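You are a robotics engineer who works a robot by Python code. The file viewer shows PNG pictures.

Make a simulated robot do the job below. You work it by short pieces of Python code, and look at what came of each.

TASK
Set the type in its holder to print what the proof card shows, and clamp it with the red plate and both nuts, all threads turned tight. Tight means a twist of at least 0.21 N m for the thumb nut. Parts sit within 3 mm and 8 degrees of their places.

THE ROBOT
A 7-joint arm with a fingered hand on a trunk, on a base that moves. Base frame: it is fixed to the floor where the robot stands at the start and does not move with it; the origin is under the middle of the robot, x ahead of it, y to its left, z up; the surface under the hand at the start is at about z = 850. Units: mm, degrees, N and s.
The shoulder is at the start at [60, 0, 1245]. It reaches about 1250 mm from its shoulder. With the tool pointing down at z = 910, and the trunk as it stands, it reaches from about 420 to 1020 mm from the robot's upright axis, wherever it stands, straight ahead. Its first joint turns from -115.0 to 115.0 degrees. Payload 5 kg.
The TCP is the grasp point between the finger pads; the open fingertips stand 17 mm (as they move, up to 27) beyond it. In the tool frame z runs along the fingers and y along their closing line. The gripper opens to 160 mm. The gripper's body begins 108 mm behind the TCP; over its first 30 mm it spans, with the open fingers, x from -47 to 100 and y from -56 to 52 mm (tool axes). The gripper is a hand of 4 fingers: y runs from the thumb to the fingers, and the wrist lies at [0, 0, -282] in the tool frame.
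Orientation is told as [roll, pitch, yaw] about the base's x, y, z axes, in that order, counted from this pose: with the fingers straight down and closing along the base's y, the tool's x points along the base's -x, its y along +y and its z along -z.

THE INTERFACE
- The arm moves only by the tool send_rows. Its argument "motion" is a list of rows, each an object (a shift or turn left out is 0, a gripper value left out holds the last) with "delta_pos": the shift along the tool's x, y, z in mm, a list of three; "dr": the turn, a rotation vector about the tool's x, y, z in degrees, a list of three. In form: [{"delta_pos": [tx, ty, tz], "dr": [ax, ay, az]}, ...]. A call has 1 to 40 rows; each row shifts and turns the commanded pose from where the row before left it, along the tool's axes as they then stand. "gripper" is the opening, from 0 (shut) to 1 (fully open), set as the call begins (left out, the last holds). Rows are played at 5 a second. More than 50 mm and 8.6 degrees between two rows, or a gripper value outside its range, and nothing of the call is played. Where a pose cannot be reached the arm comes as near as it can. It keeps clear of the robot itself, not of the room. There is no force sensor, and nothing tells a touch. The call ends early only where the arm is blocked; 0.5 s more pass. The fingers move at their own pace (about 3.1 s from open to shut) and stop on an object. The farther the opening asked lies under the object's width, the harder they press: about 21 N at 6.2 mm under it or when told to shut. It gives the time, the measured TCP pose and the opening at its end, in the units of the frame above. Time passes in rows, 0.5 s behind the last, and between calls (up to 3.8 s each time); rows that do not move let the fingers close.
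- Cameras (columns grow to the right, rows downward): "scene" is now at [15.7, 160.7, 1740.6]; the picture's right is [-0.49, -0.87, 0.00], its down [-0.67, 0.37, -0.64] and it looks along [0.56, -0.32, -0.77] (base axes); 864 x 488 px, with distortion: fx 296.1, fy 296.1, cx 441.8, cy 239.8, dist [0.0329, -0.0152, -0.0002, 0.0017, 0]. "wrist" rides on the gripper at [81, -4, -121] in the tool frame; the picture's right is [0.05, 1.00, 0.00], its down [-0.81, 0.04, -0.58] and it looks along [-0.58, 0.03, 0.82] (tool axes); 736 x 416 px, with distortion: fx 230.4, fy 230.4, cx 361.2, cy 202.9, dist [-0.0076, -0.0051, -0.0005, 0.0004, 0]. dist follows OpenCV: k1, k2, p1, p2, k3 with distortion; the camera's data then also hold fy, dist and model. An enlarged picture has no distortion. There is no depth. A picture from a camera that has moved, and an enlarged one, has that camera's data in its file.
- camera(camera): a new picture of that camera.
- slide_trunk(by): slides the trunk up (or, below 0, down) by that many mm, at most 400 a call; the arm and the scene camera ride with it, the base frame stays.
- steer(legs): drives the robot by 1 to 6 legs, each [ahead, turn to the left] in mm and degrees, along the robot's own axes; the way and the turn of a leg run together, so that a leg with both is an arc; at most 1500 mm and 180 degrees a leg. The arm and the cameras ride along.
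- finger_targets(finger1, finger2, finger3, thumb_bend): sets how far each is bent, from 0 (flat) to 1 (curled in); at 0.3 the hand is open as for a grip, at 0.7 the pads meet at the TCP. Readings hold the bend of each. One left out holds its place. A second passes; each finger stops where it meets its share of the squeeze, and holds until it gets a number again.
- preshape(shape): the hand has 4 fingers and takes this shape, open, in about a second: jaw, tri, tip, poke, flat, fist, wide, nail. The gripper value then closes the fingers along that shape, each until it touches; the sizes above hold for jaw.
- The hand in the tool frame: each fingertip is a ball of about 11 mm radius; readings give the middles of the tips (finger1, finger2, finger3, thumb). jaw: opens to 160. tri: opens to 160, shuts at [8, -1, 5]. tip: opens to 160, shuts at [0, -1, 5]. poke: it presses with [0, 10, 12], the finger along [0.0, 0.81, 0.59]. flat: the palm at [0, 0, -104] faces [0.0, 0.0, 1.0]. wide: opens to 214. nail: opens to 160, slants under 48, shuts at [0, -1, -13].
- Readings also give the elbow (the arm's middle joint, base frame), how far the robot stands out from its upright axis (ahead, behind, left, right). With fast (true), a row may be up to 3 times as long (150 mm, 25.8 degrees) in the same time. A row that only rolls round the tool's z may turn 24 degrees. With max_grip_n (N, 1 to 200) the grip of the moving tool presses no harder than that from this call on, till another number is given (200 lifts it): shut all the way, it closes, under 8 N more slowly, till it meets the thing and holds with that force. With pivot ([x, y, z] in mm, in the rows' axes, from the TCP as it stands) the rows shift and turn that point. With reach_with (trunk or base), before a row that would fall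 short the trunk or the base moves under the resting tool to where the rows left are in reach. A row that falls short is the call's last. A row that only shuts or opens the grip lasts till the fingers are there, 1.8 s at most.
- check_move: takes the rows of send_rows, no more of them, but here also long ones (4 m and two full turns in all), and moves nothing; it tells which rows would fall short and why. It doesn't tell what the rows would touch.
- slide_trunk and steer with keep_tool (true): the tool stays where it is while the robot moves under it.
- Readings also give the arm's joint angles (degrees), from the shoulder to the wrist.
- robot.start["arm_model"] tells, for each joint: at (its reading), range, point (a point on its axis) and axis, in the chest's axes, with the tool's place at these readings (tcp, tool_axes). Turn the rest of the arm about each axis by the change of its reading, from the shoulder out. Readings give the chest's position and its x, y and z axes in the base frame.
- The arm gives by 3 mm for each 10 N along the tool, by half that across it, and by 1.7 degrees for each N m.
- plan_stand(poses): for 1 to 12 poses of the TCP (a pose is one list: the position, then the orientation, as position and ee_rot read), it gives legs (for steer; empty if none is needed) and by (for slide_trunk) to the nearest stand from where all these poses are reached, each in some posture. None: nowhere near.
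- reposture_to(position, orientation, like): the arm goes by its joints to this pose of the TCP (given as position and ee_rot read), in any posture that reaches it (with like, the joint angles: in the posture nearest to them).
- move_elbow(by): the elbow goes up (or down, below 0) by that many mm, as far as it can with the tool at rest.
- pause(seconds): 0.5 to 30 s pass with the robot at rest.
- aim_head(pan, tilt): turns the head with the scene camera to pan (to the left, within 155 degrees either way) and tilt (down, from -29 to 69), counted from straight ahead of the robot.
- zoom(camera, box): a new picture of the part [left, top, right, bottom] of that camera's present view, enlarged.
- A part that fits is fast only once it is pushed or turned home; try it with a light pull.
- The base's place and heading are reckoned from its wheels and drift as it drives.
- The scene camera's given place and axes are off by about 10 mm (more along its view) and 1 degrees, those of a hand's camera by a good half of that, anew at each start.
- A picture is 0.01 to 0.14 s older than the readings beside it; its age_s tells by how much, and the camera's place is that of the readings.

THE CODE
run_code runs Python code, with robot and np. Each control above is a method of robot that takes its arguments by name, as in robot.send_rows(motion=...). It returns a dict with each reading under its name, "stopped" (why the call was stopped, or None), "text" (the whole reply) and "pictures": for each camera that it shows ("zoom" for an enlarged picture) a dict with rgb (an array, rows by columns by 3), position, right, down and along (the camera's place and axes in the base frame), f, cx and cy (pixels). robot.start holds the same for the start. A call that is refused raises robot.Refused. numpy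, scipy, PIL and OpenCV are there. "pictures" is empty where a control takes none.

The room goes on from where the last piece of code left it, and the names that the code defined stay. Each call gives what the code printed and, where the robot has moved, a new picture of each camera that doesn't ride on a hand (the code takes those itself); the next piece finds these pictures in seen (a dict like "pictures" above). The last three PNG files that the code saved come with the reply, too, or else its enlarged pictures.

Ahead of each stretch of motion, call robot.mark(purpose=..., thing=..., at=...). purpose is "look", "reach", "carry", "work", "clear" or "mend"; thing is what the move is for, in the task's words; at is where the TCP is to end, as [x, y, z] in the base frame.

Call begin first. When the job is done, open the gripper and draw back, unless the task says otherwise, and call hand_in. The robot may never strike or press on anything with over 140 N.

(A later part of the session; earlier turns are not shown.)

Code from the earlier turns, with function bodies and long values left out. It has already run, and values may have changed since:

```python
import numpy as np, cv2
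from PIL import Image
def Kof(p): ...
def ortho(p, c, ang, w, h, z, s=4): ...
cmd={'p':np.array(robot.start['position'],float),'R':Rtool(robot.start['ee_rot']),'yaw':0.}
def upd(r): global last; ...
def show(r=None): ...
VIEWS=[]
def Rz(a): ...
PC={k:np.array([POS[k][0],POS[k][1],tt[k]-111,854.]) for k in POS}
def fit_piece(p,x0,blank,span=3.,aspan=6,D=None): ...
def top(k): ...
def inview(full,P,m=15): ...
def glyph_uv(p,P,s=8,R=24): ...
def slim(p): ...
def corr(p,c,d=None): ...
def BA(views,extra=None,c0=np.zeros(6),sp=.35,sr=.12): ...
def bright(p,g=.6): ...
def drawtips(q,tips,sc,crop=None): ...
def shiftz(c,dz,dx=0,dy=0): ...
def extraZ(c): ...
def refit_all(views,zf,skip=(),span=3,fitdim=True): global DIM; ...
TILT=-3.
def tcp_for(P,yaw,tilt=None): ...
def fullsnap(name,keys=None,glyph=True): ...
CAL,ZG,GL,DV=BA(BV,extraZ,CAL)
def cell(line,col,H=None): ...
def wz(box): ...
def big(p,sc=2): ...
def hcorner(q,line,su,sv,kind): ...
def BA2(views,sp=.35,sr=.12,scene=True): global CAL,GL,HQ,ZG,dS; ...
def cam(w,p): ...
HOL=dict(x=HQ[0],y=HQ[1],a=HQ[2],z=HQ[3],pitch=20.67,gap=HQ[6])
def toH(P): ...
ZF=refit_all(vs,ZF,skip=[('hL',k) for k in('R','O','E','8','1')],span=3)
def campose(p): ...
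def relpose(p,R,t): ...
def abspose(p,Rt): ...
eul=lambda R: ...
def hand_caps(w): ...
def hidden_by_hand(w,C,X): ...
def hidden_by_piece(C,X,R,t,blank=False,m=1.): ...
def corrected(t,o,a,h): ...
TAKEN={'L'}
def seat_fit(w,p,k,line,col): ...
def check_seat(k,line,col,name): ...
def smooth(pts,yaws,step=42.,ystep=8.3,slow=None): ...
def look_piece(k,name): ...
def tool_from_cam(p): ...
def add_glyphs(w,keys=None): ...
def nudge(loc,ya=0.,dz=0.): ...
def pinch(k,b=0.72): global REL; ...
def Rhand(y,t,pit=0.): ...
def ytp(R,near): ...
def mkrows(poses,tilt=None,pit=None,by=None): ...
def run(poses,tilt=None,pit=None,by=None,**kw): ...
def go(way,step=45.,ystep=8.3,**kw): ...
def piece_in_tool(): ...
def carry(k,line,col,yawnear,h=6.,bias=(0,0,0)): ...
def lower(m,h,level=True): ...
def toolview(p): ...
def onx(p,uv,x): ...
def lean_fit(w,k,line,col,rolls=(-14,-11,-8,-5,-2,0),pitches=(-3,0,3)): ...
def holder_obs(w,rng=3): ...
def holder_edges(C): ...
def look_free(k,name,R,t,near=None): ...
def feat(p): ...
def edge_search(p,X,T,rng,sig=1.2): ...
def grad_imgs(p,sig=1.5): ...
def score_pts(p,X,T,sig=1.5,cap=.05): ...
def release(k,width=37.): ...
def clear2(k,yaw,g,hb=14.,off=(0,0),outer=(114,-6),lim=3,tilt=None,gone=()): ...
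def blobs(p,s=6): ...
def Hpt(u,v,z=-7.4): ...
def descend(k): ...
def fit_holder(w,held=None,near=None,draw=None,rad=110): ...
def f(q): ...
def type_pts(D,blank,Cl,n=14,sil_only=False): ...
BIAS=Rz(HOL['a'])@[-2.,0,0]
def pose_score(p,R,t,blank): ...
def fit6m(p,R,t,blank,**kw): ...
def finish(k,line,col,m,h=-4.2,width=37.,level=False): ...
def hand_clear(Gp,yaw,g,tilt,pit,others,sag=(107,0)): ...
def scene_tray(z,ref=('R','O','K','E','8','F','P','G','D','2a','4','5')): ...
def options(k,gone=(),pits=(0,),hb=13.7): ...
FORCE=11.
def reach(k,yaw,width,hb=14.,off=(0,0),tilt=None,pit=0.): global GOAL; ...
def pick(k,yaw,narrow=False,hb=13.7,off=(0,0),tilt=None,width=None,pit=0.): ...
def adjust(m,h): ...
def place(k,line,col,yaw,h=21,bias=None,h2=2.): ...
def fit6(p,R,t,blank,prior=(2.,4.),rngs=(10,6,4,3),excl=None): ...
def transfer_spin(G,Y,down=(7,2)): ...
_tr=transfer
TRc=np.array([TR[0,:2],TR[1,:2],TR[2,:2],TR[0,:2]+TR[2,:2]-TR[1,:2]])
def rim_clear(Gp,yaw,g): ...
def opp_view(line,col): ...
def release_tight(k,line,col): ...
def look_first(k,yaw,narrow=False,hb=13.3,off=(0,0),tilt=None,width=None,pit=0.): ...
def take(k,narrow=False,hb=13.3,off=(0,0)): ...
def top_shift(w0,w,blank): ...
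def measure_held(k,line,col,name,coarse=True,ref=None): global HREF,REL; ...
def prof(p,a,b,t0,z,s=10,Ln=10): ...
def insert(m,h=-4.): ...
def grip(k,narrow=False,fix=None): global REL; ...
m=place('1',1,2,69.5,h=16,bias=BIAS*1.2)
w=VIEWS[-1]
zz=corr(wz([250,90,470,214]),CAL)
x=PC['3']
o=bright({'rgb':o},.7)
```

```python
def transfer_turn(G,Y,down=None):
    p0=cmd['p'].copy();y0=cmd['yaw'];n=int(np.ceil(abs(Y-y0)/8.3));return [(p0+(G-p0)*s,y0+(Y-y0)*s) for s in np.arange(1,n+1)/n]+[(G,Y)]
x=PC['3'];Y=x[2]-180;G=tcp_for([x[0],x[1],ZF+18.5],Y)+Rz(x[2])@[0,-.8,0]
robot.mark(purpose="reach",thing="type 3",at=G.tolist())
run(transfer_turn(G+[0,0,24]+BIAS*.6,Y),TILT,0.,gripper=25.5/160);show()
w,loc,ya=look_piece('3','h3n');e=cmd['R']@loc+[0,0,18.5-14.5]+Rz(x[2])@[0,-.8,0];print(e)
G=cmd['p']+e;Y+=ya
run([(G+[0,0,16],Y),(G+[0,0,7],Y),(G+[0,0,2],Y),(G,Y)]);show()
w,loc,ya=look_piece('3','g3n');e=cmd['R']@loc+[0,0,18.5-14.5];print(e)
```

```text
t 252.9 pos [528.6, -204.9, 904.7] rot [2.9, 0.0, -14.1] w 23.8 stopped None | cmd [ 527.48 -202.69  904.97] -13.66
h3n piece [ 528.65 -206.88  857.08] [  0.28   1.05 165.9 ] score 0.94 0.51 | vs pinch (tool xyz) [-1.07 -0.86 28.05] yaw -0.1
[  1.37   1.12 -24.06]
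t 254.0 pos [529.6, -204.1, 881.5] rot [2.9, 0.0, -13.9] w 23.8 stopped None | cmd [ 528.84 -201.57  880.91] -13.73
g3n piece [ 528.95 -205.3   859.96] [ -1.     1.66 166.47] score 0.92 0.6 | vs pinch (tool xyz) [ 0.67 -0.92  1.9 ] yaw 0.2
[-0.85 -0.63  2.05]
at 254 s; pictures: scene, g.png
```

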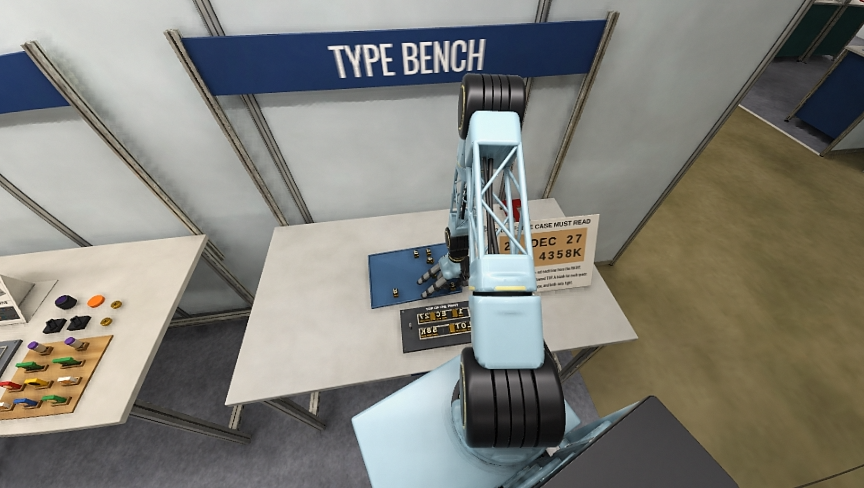

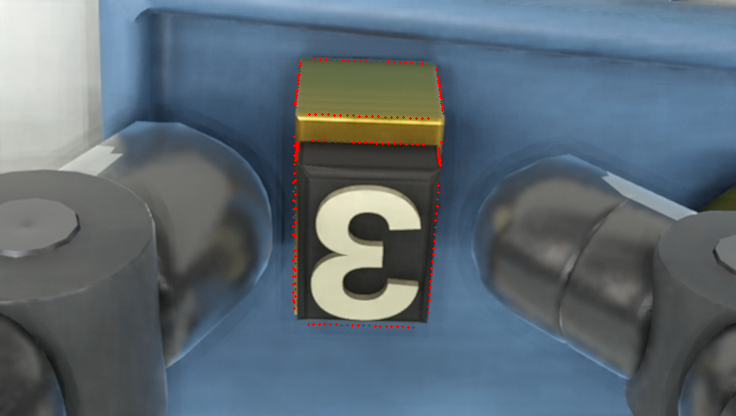

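```python
Y=cmd['yaw'];run([(cmd['p'],Y)],gripper=8/160,max_grip_n=FORCE);show();print(last['fingertips'])
a=bright(wz([285,138,435,223]))
dv=Rz(-17.5)@[56,0,0];p0=cmd['p'].copy()
robot.mark(purpose="carry",thing="type 3",at=(p0+dv).tolist())
run([(p0+[0,0,3],Y),(p0+dv*.25+[0,0,4],Y),(p0+dv*.7+[0,0,4],Y),(p0+dv+[0,0,3],Y),(p0+dv+[0,0,.3],Y)]);show()
b=bright(wz([285,138,435,223]));Image.fromarray(np.hstack([a,b])).save('a.png')
```

```text
t 255.4 pos [529.4, -203.9, 881.3] rot [2.9, 0.0, -13.9] w 13.3 stopped None | cmd [ 528.84 -201.57  880.91] -13.73
[[29.8, 111.4, -3.7], [0.0, 17.1, 5.6], [-29.9, 110.4, -3.8], [-0.1, -18.2, 3.7]]
t 256.9 pos [582.5, -221.3, 882.3] rot [2.8, -0.2, -13.7] w 13.3 stopped None | cmd [ 582.25 -218.41  881.21] -13.73
at 257 s; pictures: scene, a.png
```

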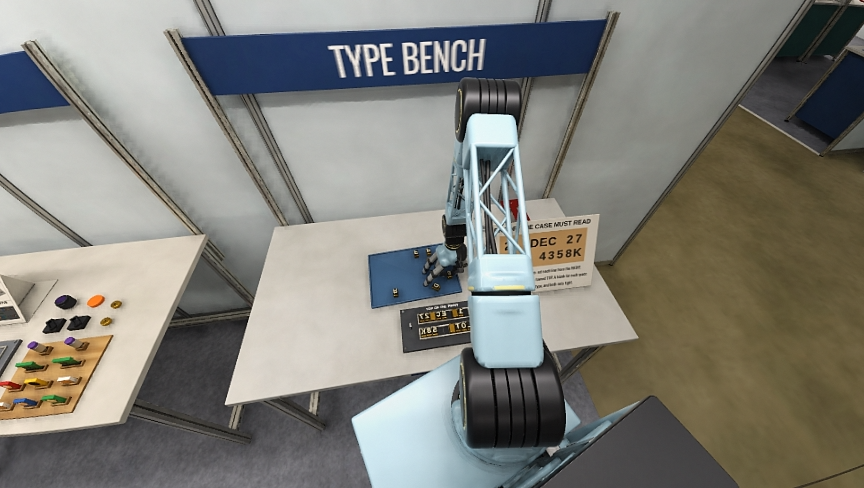

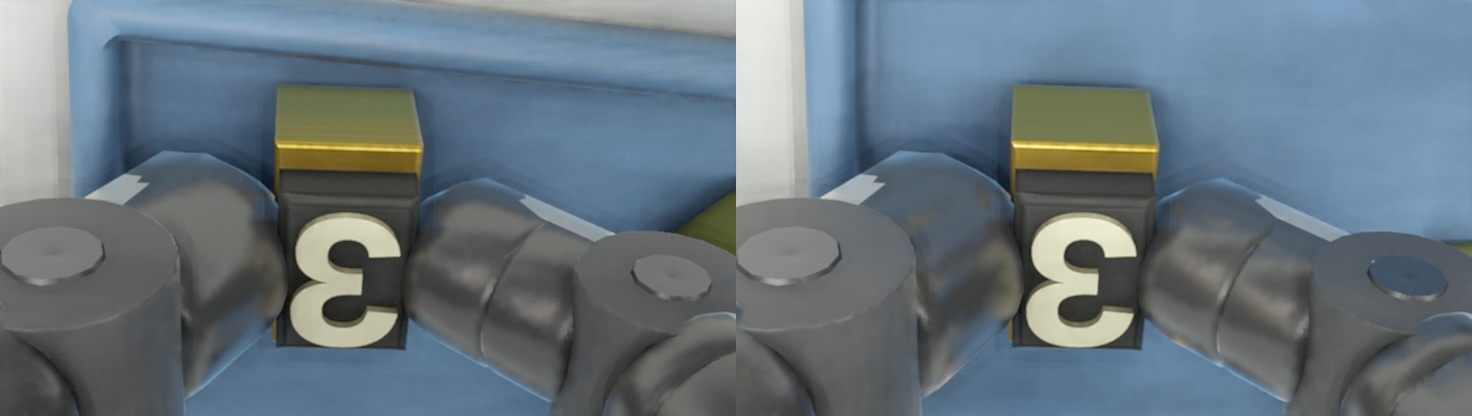

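```python
run([(cmd['p'],Y)],gripper=24.5/160)
PC['3'][:2]+=dv[:2];w,loc,ya=look_piece('3','r3');p=corr(w['zF'],CAL);PC['3'],s_,e=fit_piece(p,PC['3'],False,span=4);print(PC['3'],s_);options('3')
def transfer_spin(G,Y,down=(7,2)):
    p0=cmd['p'].copy();y0=cmd['yaw'];n=int(np.ceil(abs(Y-y0)/8.3));A=p0+[0,0,23]
    return [(p0+[0,0,6],y0),(p0+[0,0,16],y0),(A,y0)]+[(A+(G-A)*s,y0+(Y-y0)*s) for s in np.arange(1,n+1)/n]+[(G,Y)]
transfer=transfer_spin
try: look_first('3',PC['3'][2]-90,hb=13.1)
finally: transfer=_tr
take('3',hb=13.1)
```

```text
r3 piece [ 582.7  -221.21  857.41] [  0.2    1.26 165.88] score 0.92 0.59 | vs pinch (tool xyz) [-0.34  0.08  4.67] yaw -0.4
[ 582.38 -221.04  166.03  857.28] 0.9192757135796578
3 long -284 [(0, {})]
3 flip -104 [(0, {})]
t 262.4 pos [582.2, -222.2, 904.2] rot [2.9, 0.1, 76.0] w 36.6 stopped None | cmd [ 580.55 -220.45  902.57] 76.03
piece [ 582.68 -220.77  856.2 ] [ -0.1    0.02 166.23] score 0.96 moved [ 0.3   0.28 -1.08] | to go [  2.14   3.41 -28.53] 0.3
t 263.6 pos [583.7, -219.0, 875.7] rot [2.9, 0.2, 76.4] w 36.6 stopped None | cmd [ 582.69 -217.04  874.27] 76.35
g3 piece [ 582.37 -220.67  857.92] [ -0.24   0.19 166.18] score 0.97 0.24 | vs pinch (tool xyz) [ 0.21  0.87 -0.98] yaw -0.1
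error [-0.85 -0.01 -0.38]
w 28.0 tips [ -0.1  23.4   5.5  -0.1 -23.9   3.9] outer [111.6  -4.1 111.9  -3.7]
held 0.93 [ -0.54  -0.18 166.19] pinch in piece frame [-0.38 -0.22 12.65]
at 265 s; pictures: scene, g.png, c.png
```

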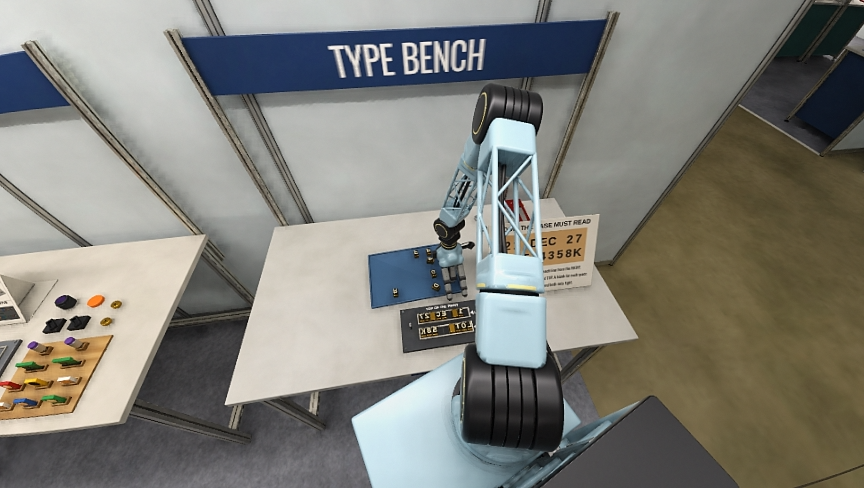

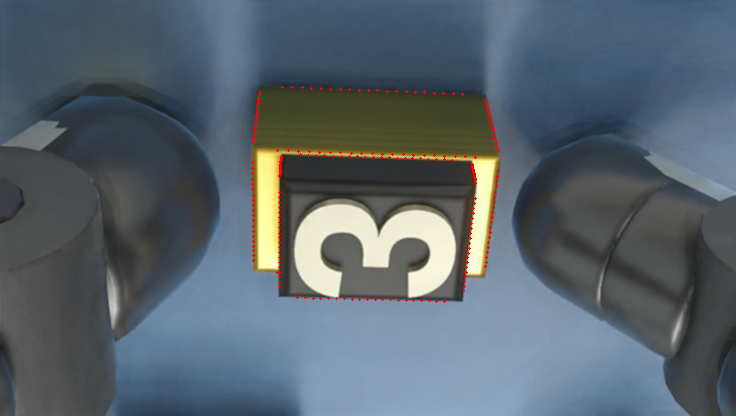

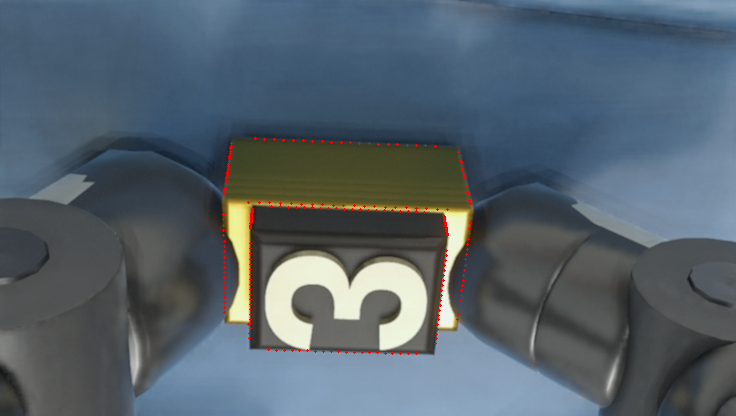

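```python
import inspect
def sweep_clear(poses,tilt=-3,pit=0):
    studs=[Hpt(0,s*124,0) for s in(-1,1)];worst=(1e9,)
    for P,Y in poses:
        R=Rhand(Y,tilt,pit)
        for q,r_ in (([30,107,0],11),([-30,107,0],11),([30,124,-14],11),([-30,124,-14],11),([0,20,6],11),([0,-25,4],13.5),([0,0,22],12)):
            Q=P+R@np.array(q,float)
            for S in studs:
                d=np.linalg.norm([*(Q-S)[:2],max(0,Q[2]-911)])-r_-4
                if d<worst[0]: worst=(round(d,1),q,np.round(Q),round(Y))
    return worst
Rp,tp=piece_in_tool();Rt=Rz(HOL['a'])@Rp.T;Y,t,p=ytp(Rt,-110.5);print(Y,t,p)
bias=BIAS*1.0+Rz(HOL['a'])@[0,1,0]
G=cell(2,6)+[0,0,21]-Rt@tp+bias;poses=transfer(G,Y,down=(8,2.8));print(len(poses),sweep_clear(poses))
for P,y in poses: print(P,round(y))
```

```text
-110.44386313925159 -2.6947742383127102 0.8116222084451337
28 (np.float64(46.2), [30, 107, 0], array([495., -24., 934.]), -29)
[ 582.69 -217.04  881.27] 76
[ 582.69 -217.04  894.77] 76
[ 582.69 -217.04  908.27] 76
[ 577.16 -212.9   914.55] 68
[ 571.42 -208.59  920.41] 60
[ 565.26 -203.97  925.76] 52
[ 558.52 -198.92  928.  ] 44
[ 551.06 -193.32  928.  ] 36
[ 542.82 -187.14  928.  ] 28
[ 533.78 -180.36  928.  ] 20
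[ 523.98 -173.01  928.  ] 11
[ 513.52 -165.17  928.  ] 3
[ 502.56 -156.95  928.  ] -5
[ 491.28 -148.49  928.  ] -13
[ 479.9  -139.95  928.  ] -21
[ 468.62 -131.49  928.  ] -29
[ 457.66 -123.27  928.  ] -37
[ 447.2  -115.43  928.  ] -45
[ 437.4  -108.08  928.  ] -54
[ 428.36 -101.3   928.  ] -62
[420.12 -95.12 928.  ] -70
[412.66 -89.53 928.  ] -78
[405.92 -84.47 926.86] -86
[399.76 -79.85 924.48] -94
[394.02 -75.55 922.3 ] -102
[388.49 -71.4  920.39] -110
[388.49 -71.4  915.19] -110
[388.49 -71.4  912.39] -110
at 265 s; pictures: none, as the robot has not moved
```

```python
m=place('3',2,6,-110.5,h=21,bias=bias)
```

```text
goal [388.49 -71.4  912.39] -110.4 -2.7 0.8
t 271.0 pos [391.1, -73.4, 912.7] rot [2.9, 0.6, -110.4] w 27.7 stopped None | cmd [388.49 -71.4  912.39] -110.44
p3 off [ 1.8   0.09 21.75] ang [-0.23 -0.48 -0.08] score 0.91  slip 0.27 | d [ 0.4   0.79 -0.48 -0.05 -0.02 -0.05] n188 v52 txt5(0.7px) 0.11
t 272.4 pos [389.3, -73.6, 893.5] rot [2.9, 0.6, -110.4] w 27.7 stopped None | cmd [386.77 -70.86 892.64] -110.37
p3_1 off [-0.3  -0.53  1.56] ang [-0.22 -0.45 -0.05] score 0 shift [0 0] cc 0.93 slip 0.0 | d [ 0.2   0.73 -0.45 -0.11  0.   -0.09] n194 v52 txt4(1.0px) 0.12
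at 272 s; pictures: scene, a.png
```

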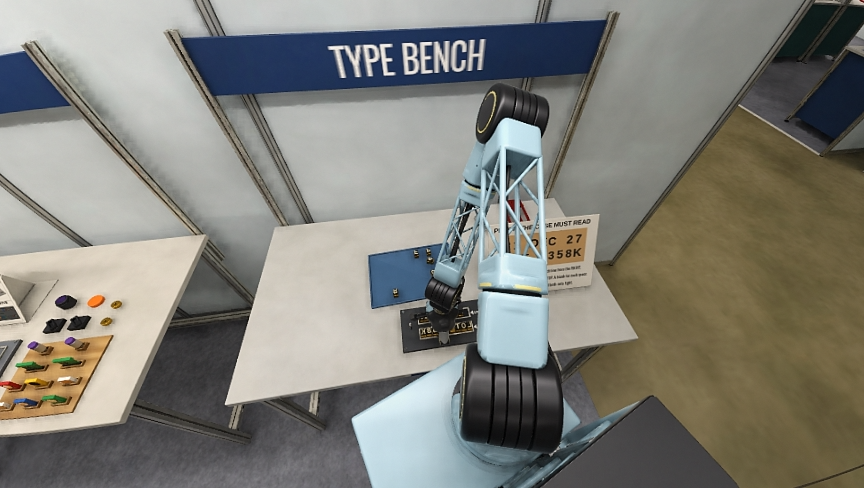

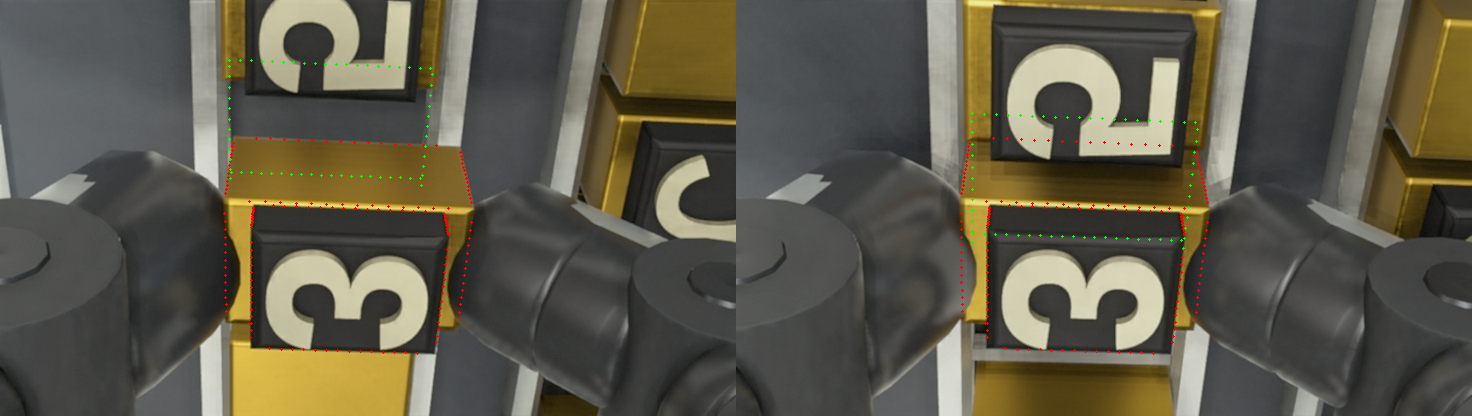

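```python
x=finish('3',2,6,m,h=-3.7,width=34.5)
for k in('4','2b','D'): print(k,PC[k]);options(k,gone=('4',) if k!='4' else ())
```

```text
t 273.2 pos [388.5, -70.7, 888.0] rot [2.8, 0.7, -110.4] w 27.1 stopped None | cmd [387.23 -70.47 887.38] -110.37
[-0.9, 22.7, 5.8] [-0.1, -23.9, 3.9]
i3 off [-0.06  0.55 -3.3 ] ang [-0.17 -0.47 -0.02] score 0 shift [ 1 -1] cc 0.88 slip 0.19 | d [ 0.43  0.88 -0.06 -0.18 -0.04 -0.06] n207 v63 txt4(1.1px) 0.13
t 274.4 pos [389.8, -72.2, 888.5] rot [3.0, 0.6, -110.4] w 33.2 stopped None | cmd [387.23 -70.47 887.38] -110.37
[-0.8, 27.1, 5.7] [-0.5, -29.2, 3.5]
s3 seat du dv dz yaw [ 0.23  0.72 -0.25 -0.34] score 0.92 e 0.36 | d [-0.4   0.2   0.62 -0.13 -0.04  0.06] n212 v63 txt3(1.2px)
4 [ 684.22 -186.06 -127.65  857.28]
4 long -218 [(0, {})]
4 flip -38 [(0, {})]
2b [ 663.84 -246.06   78.66  857.28]
2b long -11 [(0, {})]
2b flip -191 [(0, {})]
D [ 558.01 -145.74   30.6   857.28]
D long -59 [(0, {})]
D flip -239 [(0, {})]
at 274 s; pictures: scene, a.png, s.png
```

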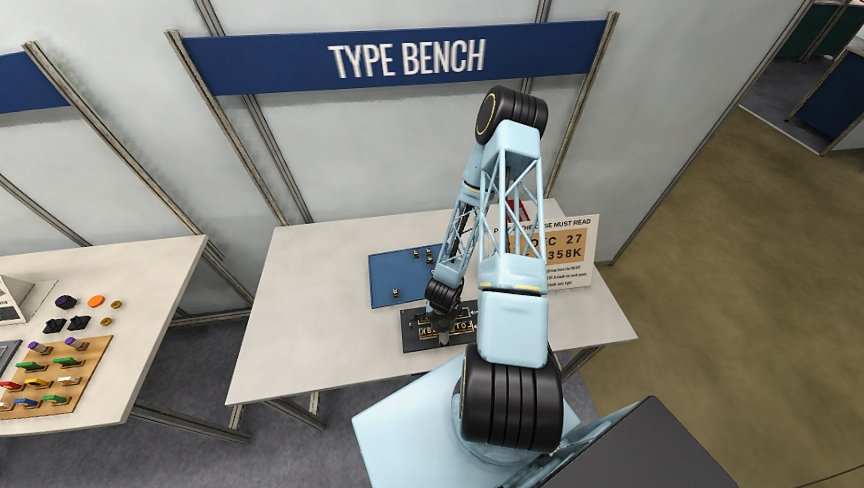

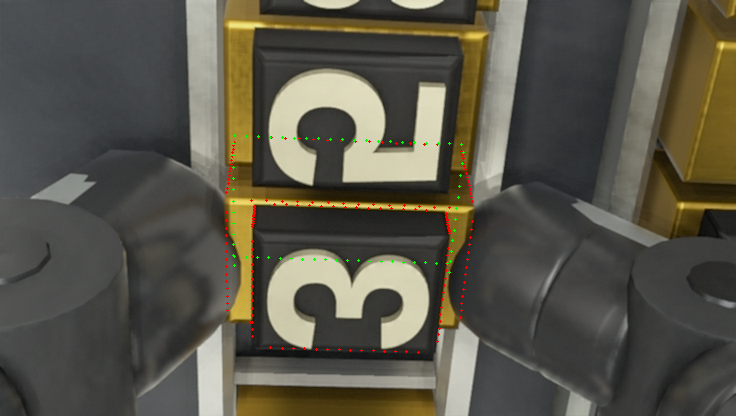

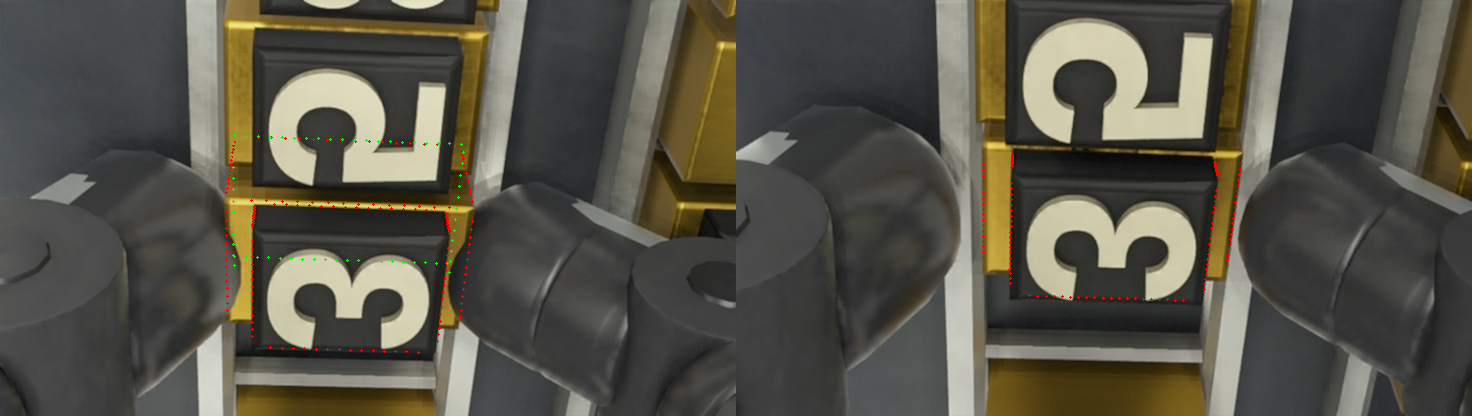

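```python
print(rim_clear(np.r_[PC['4'][:2],ZF+13.1],-218,18.3))
look_first('4',PC['4'][2]-90,hb=13.1)
```

```text
{'finger': 53.3, 'thumb': 56.4}
t 279.1 pos [685.8, -188.4, 905.5] rot [3.2, 0.4, 142.2] w 37.0 stopped None | cmd [ 682.66 -186.21  902.57] -217.65
piece [ 682.52 -185.79  857.19] [  -1.01    0.15 -127.88] score 0.95 moved [-1.71  0.26 -0.09] | to go [ -2.11   4.06 -28.7 ] -0.1
at 279 s; pictures: scene, g.png
```

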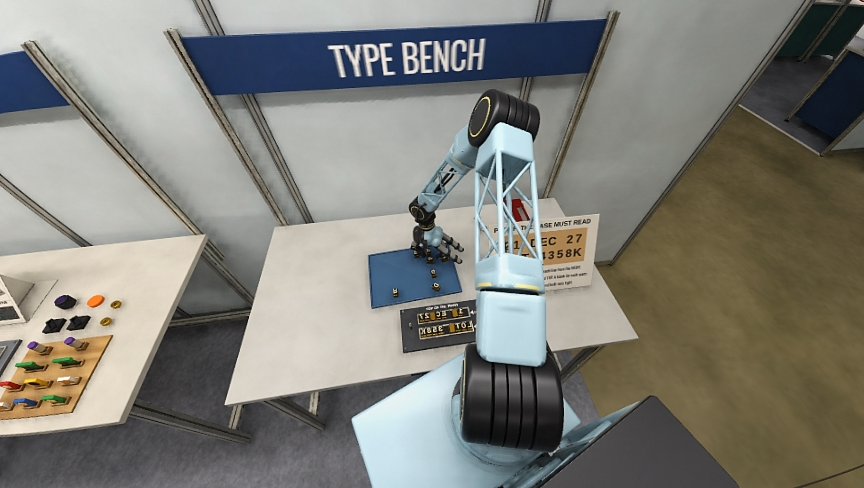

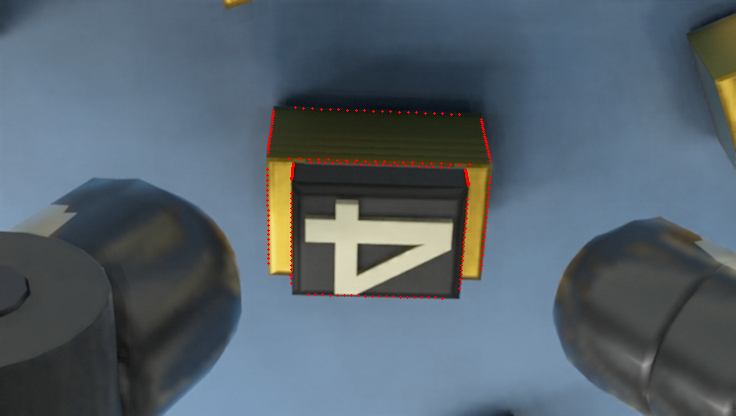

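```python
take('4',hb=13.1)
m=place('4',2,5,-110.5,h=21)
```

```text
t 280.3 pos [681.0, -184.9, 875.8] rot [3.0, 0.4, 142.3] w 37.0 stopped None | cmd [ 680.54 -182.16  874.27] -217.74
g4 piece [ 683.11 -186.54  857.37] [  -1.14    0.22 -127.79] score 0.93 0.36 | vs pinch (tool xyz) [ 1.68 -0.35 -1.17] yaw -0.1
error [ 1.58 -0.71 -0.25]
w 25.3 tips [ -0.3  22.7   5.3  -0.2 -24.6   3.7] outer [112.   -5.1 112.4  -5.3]
held 0.89 [  -1.17    0.08 -127.78] pinch in piece frame [ 0.21 -1.57 13.17]
goal [381.29 -93.3  912.89] -110.6 -3.2 1.5
t 285.8 pos [381.0, -96.6, 914.5] rot [3.3, 1.5, -110.6] w 25.1 stopped None | cmd [381.29 -93.3  912.89] -110.59
p4 off [ 1.33 -1.31 21.92] ang [ 0.5  -0.51  0.01] score 0.9  slip 0.53 | d [ 0.54  0.5   0.04 -0.01 -0.03  0.07] n151 v11 txt9(0.1px) 0.08
t 287.0 pos [381.7, -95.3, 892.6] rot [3.3, 1.4, -110.7] w 25.1 stopped None | cmd [380.5  -91.61 892.97] -110.61
p4_1 off [ 0.78 -0.23  2.03] ang [ 0.57 -0.57 -0.01] score 0 shift [0 0] cc 0.91 slip 0.0 | d [ 1.15  0.28  0.14 -0.02 -0.14 -0.03] n152 v9 txt1(0.2px) 0.1
at 287 s; pictures: scene, g.png, c.png, a.png
```

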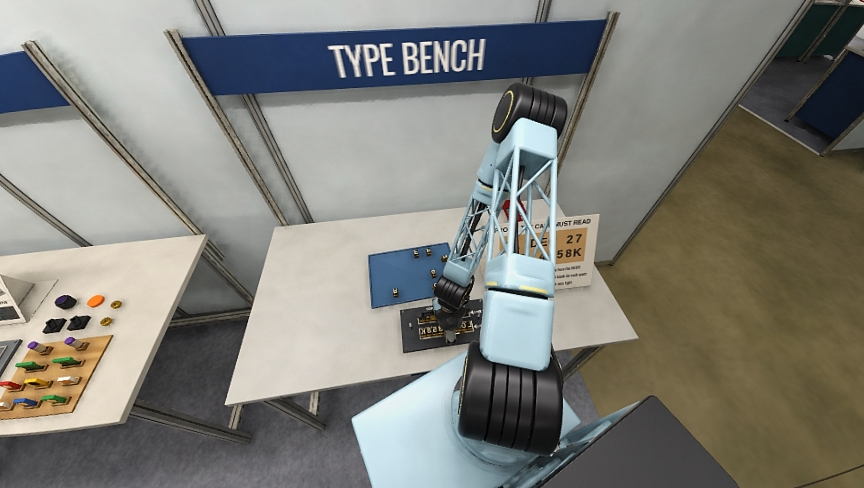

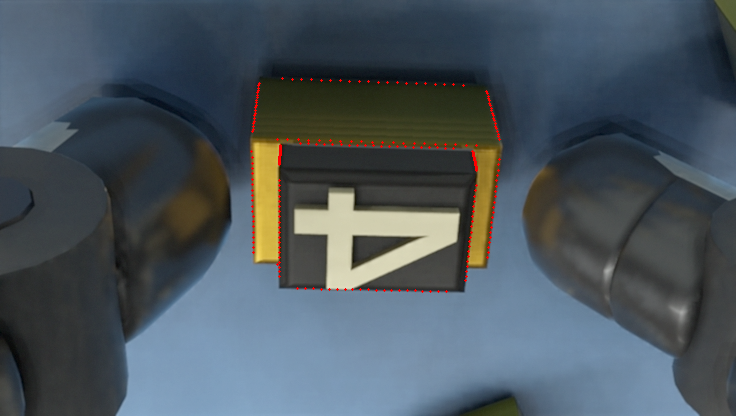

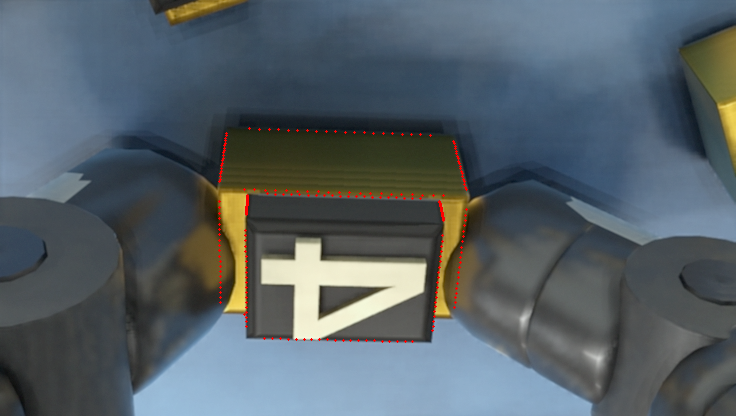

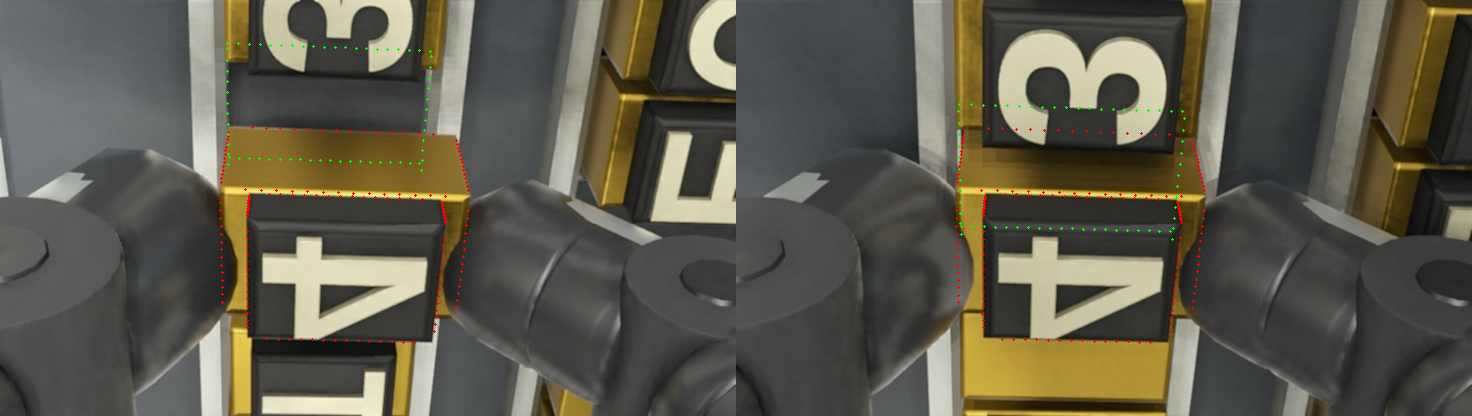

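```python
x=finish('4',2,5,m,h=-3.7,width=34.5)
k='2b';print(PC[k])
for o in ((0,0),(1.5,0),(-1.5,0)):
    Gp=np.r_[PC[k][:2]+(Rz(PC[k][2])@[*o,0])[:2],ZF+13.3];print(o,rim_clear(Gp,PC[k][2]+90,18.3),rim_clear(Gp,PC[k][2]+90,17.3))
options(k)
```

```text
t 287.8 pos [383.0, -93.0, 888.3] rot [3.2, 1.4, -110.7] w 25.0 stopped None | cmd [379.85 -91.12 887.24] -110.61
[0.3, 21.7, 6.2] [-0.2, -24.6, 3.7]
i4 off [ 0.01  0.81 -2.97] ang [ 0.55 -0.4  -0.03] score 0 shift [-1  1] cc 0.89 slip 0.19 | d [ 0.68  0.48 -0.56  0.06 -0.03 -0.02] n155 v8 txt0(0.0px) 0.08
t 289.3 pos [383.1, -93.0, 888.1] rot [3.3, 1.4, -110.7] w 33.9 stopped None | cmd [379.85 -91.12 887.24] -110.61
[-0.3, 25.1, 5.1] [-0.2, -30.4, 4.2]
s4 seat du dv dz yaw [ 0.38 -0.19 -0.18 -0.1 ] score 1.0 e 0.14 | d [ 0.51  0.3  -0.6   0.06 -0.13 -0.02] n159 v8 txt3(0.2px)
[ 663.84 -246.06   78.66  857.28]
(0, 0) {'finger': -5.5, 'thumb': 47.9} {'finger': -5.3, 'thumb': 46.9}
(1.5, 0) {'finger': -5.1, 'thumb': 49.4} {'finger': -4.7, 'thumb': 48.4}
(-1.5, 0) {'finger': -5.8, 'thumb': 46.4} {'finger': -5.7, 'thumb': 45.5}
2b long -11 [(0, {})]
2b flip -191 [(0, {})]
at 289 s; pictures: scene, a.png, s.png
```

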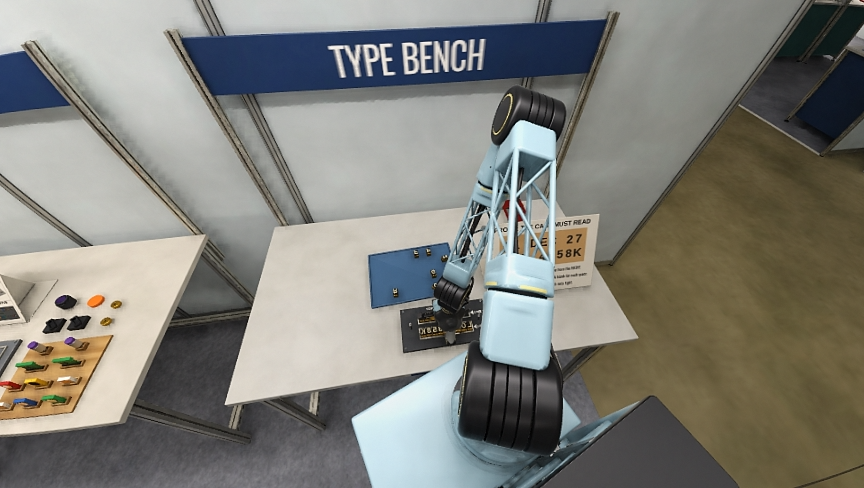

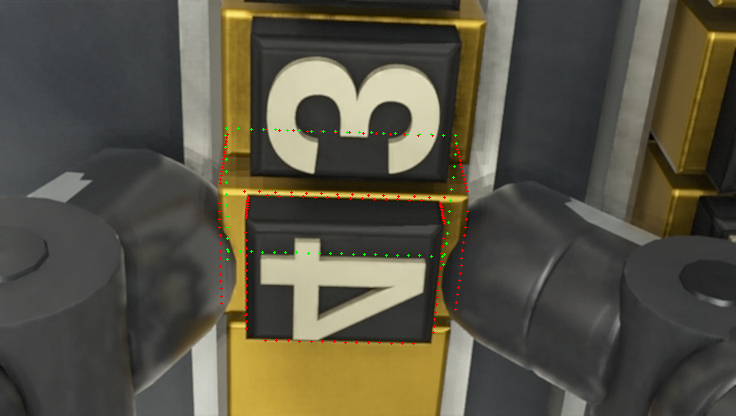

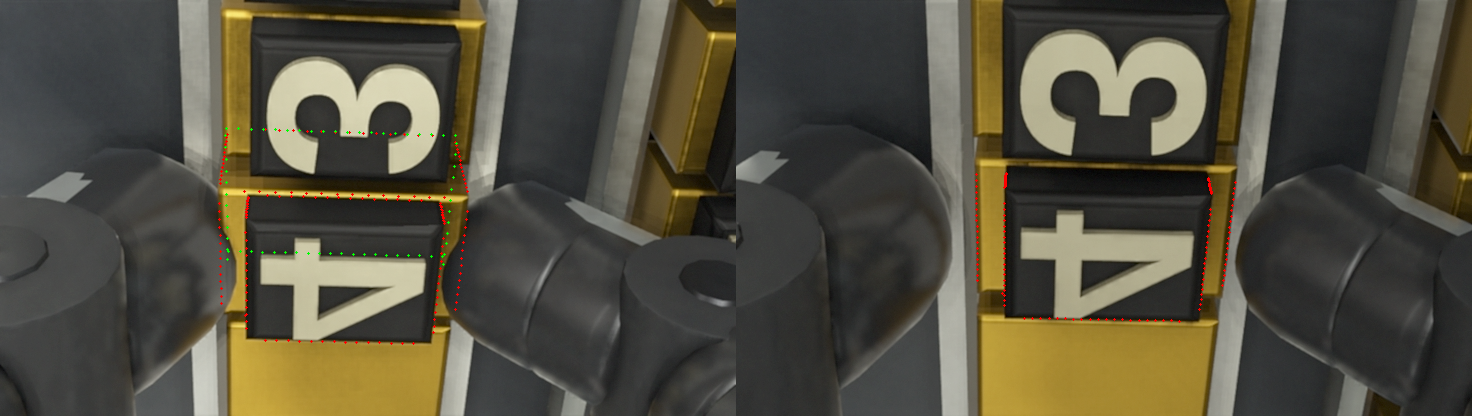

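```python
print(TRc)
def mark_on(im,c,ang,w,h,s,pts,col=(255,0,0)):
    a=np.radians(ang); up=np.array([np.cos(a),np.sin(a)]); rt=np.array([np.sin(a),-np.cos(a)])
    im=im.copy()
    for P in pts:
        d=np.array(P[:2])-c[:2];cv2.circle(im,(int(w*s/2+d@rt*s),int(h*s/2-d@up*s)),2,col,-1)
    return im
ims=[]
for nm in('h4',):
    w=[v for v in VIEWS if v['name']==nm][-1];p=corr(w['full'],CAL);c=np.array([620,-200.])
    im=ortho(p,c,-20,260,260,ZF+7.2,s=3);pts=[a+(b-a)*t for a,b in zip(TRc,np.roll(TRc,1,0)) for t in np.linspace(0,1,40)]
    ims.append(mark_on(im,c,-20,260,260,3,pts+[PC['2b'],PC['D']]))
sc=robot.camera(camera='scene')['pictures']['scene']
Image.fromarray(np.hstack(ims)).save('a.png')
print([v['name'] for v in VIEWS])
```

```text
[[ 493.75 -230.07]
 [ 602.12  109.04]
 [ 847.39   37.94]
 [ 738.42 -306.23]]
['v1', 'v1b', 'hL', 'gL', 'cL', 'pL0', 'pL1', 'pL2', 'sL', 'sL', 'gT', 'gT2', 'cT', 'pT', 'pT1', 'pT2', 'sT', 'sT2', 'sL2', 'mL', 'mL2', 'mL3', 'mL4', 'mL5', 'mL6', 'sL3', 'hC', 'gC', 'cC', 'pC', 'pC1', 'iC', 'sC', 'hb2', 'gb2', 'cb2', 'pb2', 'pb21', 'ib2', 'sb2', 'h7', 'g7', 'c7', 'p7', 'p71', 'i7', 's7', 'h1', 'g1', 'c1', 'p1', 'p11', 'hO', 'gO', 'cO', 'pO', 'pO_1', 'iO', 'sO', 'hb3', 'gb3', 'cb3', 'pb3', 'pb3_1', 'ib3', 'sb3', 'h2a', 'g2a', 'c2a', 'p2a', 'p2a_1', 'i2a', 's2a', 'h5', 'g5', 'c5', 'p5', 'p5_1', 'i5', 's5', 'hK', 'gK', 'cK', 'hK', 'gK', 'cK', 'gK2', 'gK3', 'gK4', 'cK', 'pK', 'pK_1', 'iK', 'sK', 'hE', 'gE', 'cE', 'gE2', 'cE', 'pE', 'pE_1', 'pE_2', 'iE', 'sE', 'h8', 'g8', 'c8', 'p8', 'p8_1', 'i8', 's8', 'hb1', 'gb1', 'cb1', 'pb1', 'pb1_1', 'ib1', 'sb1', 'h1', 'g1', 'c1', 'p1', 'p1_1', 'i1', 's1', 'h3', 'h3n', 'g3n', 'r3', 'h3', 'g3', 'c3', 'p3', 'p3_1', 'i3', 's3', 'h4', 'g4', 'c4', 'p4', 'p4_1', 'i4', 's4']
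at 289 s; pictures: a.png
```

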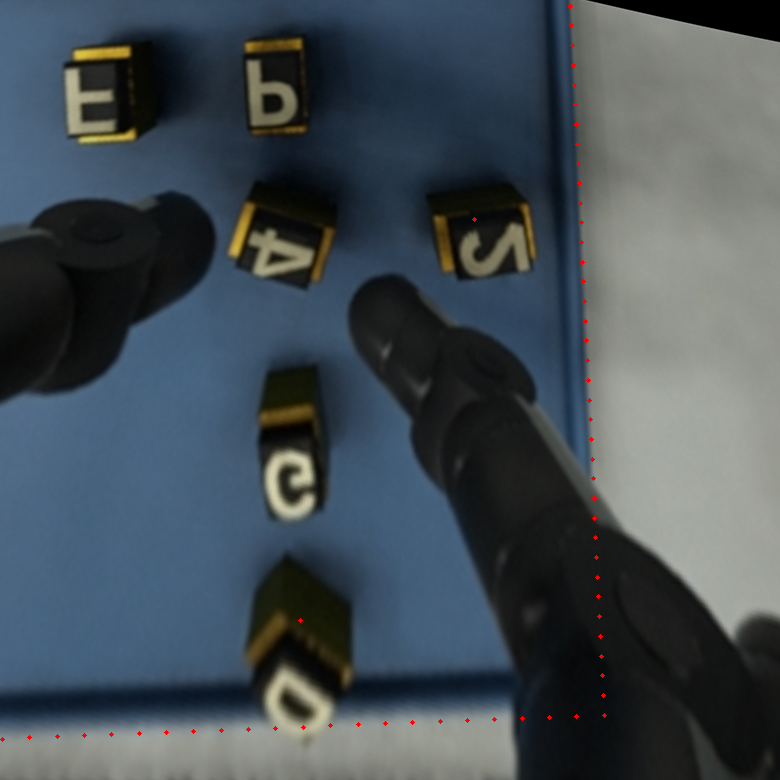

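```python
k='2b';hd=Rz(PC[k][2])@[1,0,0]
Gp=np.r_[PC[k][:2],ZF+13.3]+hd*14;print(hand_clear(Gp,PC[k][2]+90,18.3,-3,0,['P','G','F','R','D']),rim_clear(Gp-hd*2,PC[k][2]+90,18.3),rim_clear(np.r_[PC[k][:2],ZF+19],PC[k][2]+90,18.3))
look_first(k,PC[k][2]+90-360,hb=19.)
```

```text
{} {'finger': 2.0, 'thumb': 59.8} {'finger': 0.1, 'thumb': 48.9}
t 293.8 pos [665.7, -248.8, 910.6] rot [3.2, 0.2, 168.5] w 37.0 stopped None | cmd [ 662.57 -246.35  908.47] -191.34
piece [ 662.73 -248.    856.6 ] [ 1.06 -0.03 78.31] score 0.93 moved [-1.11 -1.94 -0.68] | to go [ -2.26   3.13 -28.32] -0.1
at 294 s; pictures: scene, g.png
```

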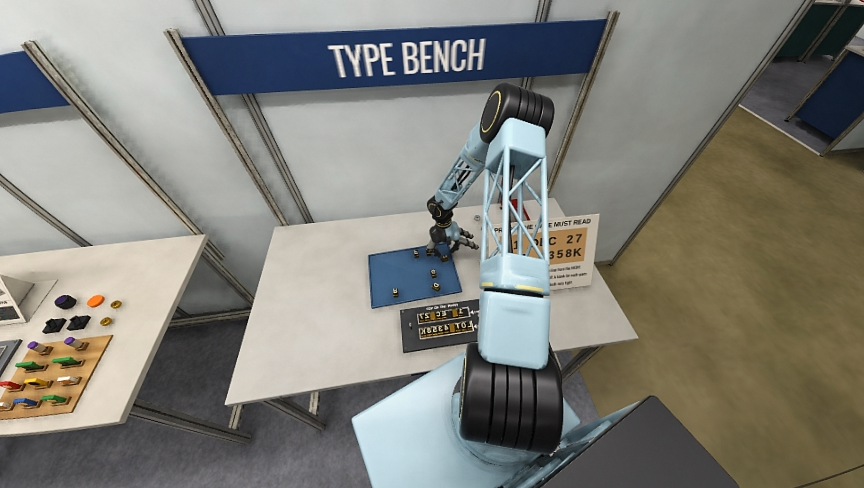

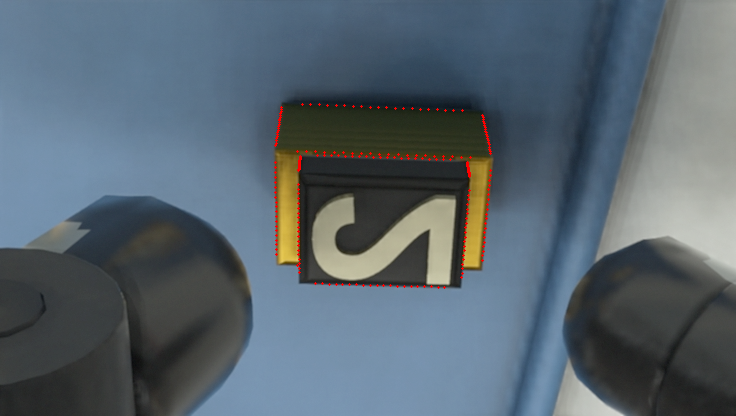

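```python
w,loc,ya=descend(k);print(cmd['R']@loc+[0,0,19-14.5],last['fingertips'])
```

```text
t 295.1 pos [662.5, -245.4, 883.5] rot [3.2, 0.3, 168.5] w 37.0 stopped None | cmd [ 660.31 -243.22  880.17] -191.46
g2b piece [ 662.67 -247.1   856.02] [ 1.07 -0.19 78.42] score 0.88 0.34 | vs pinch (tool xyz) [ 0.47 -0.57  5.87] yaw -0.1
[ 0.52  0.17 -1.39] [[29.3, 125.1, -14.2], [-0.2, 29.1, 6.3], [-29.8, 125.7, -14.8], [0.0, -30.7, 3.7]]
at 295 s; pictures: scene, g.png
```

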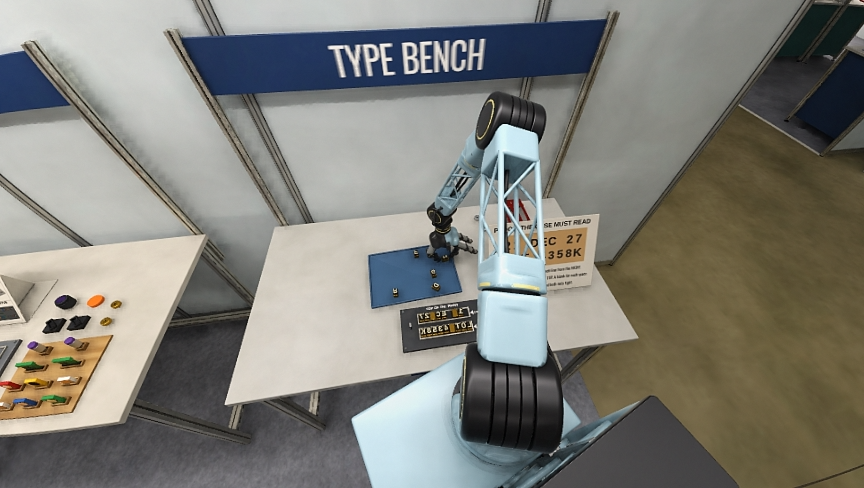

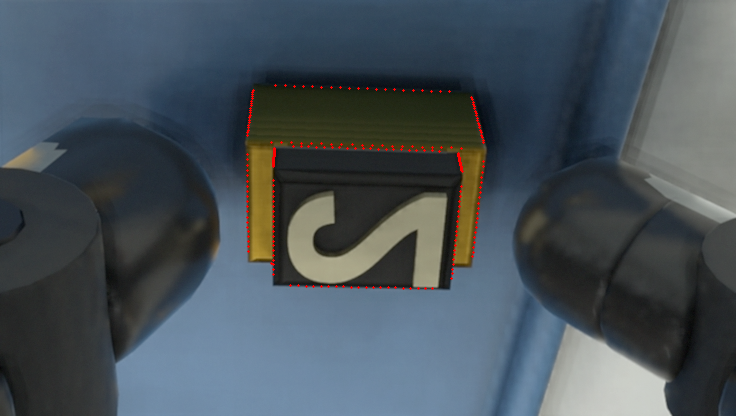

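```python
hd=Rz(PC[k][2])@[1,0,0];P0=cmd['p']+[.5,0,0];Y=cmd['yaw'];dz=np.array([0,0,1.])
robot.mark(purpose="reach",thing="type 2",at=(P0+hd*13-dz*7).tolist())
run([(P0+hd*3.5-dz*1.6,Y),(P0+hd*8-dz*2.4,Y),(P0+hd*12-dz*3,Y),(P0+hd*15-dz*3.6,Y),(P0+hd*14.5-dz*5.5,Y),(P0+hd*13-dz*7,Y)]);show()
PC[k][:2]+=hd[:2]*11
w,loc,ya=look_piece(k,'g2b2');print(cmd['R']@loc+[0,0,13.3-14.5],last['fingertips'])
```

```text
t 296.7 pos [664.5, -233.0, 875.7] rot [3.1, 0.3, 168.5] w 37.3 stopped None | cmd [ 663.45 -230.49  873.17] -191.46
g2b2 piece [ 664.28 -236.44  858.17] [ 1.19 -0.14 76.55] score 0.92 0.24 | vs pinch (tool xyz) [-0.03  3.52 -0.73] yaw -1.9
[-0.72 -3.4  -0.28] [[29.3, 125.1, -14.2], [-0.2, 29.1, 6.3], [-29.8, 125.7, -14.8], [0.0, -30.7, 3.7]]
at 297 s; pictures: scene, g.png
```

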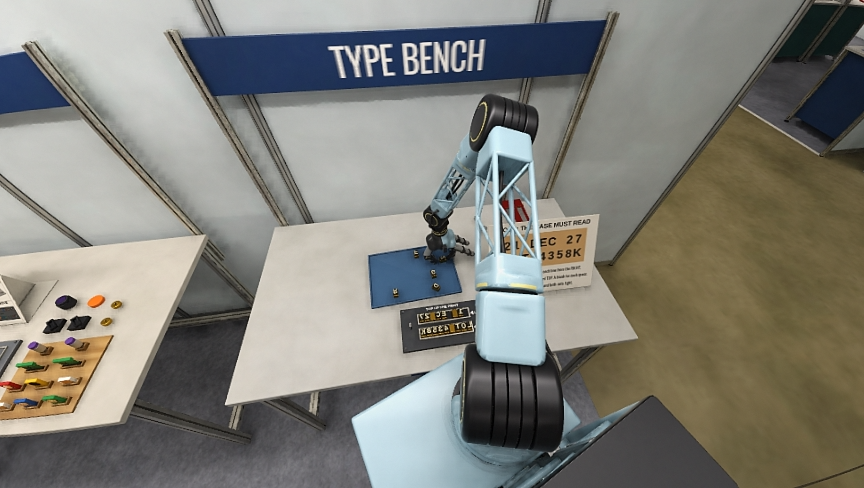

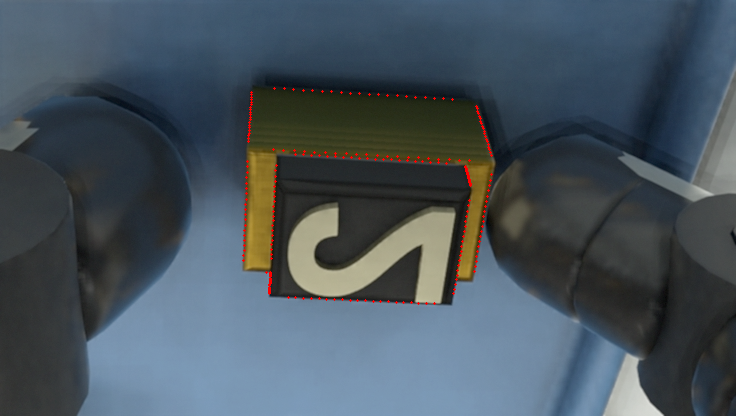

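```python
Rr,tr=VIEWS[-1]['rel'];VIEWS[-1]['rel']=(Rr,tr-np.array([3.,0,0]))
grip(k,False,None)
Rp,tp=piece_in_tool();Rt=Rz(HOL['a'])@Rp.T;Y,t,p=ytp(Rt,-290.5);print(Y,t,p)
G=cell(1,1)+[0,0,21]-Rt@tp+BIAS*.8;poses=transfer(G,Y,down=(8,2.8));print(len(poses),sweep_clear(poses))
```

```text
w 26.8 tips [ -0.4  23.7   5.9   0.3 -24.1   4.5] outer [111.4  -3.4 111.5  -4.1]
held 0.88 [ 1.24 -0.45 76.63] pinch in piece frame [ 0.86  0.35 12.83]
-288.7716974624159 -3.638543558353529 1.4265689942714224
17 (np.float64(16.5), [-30, 107, 0], array([ 368., -196.,  934.]), -256)
at 298 s; pictures: scene, c.png
```

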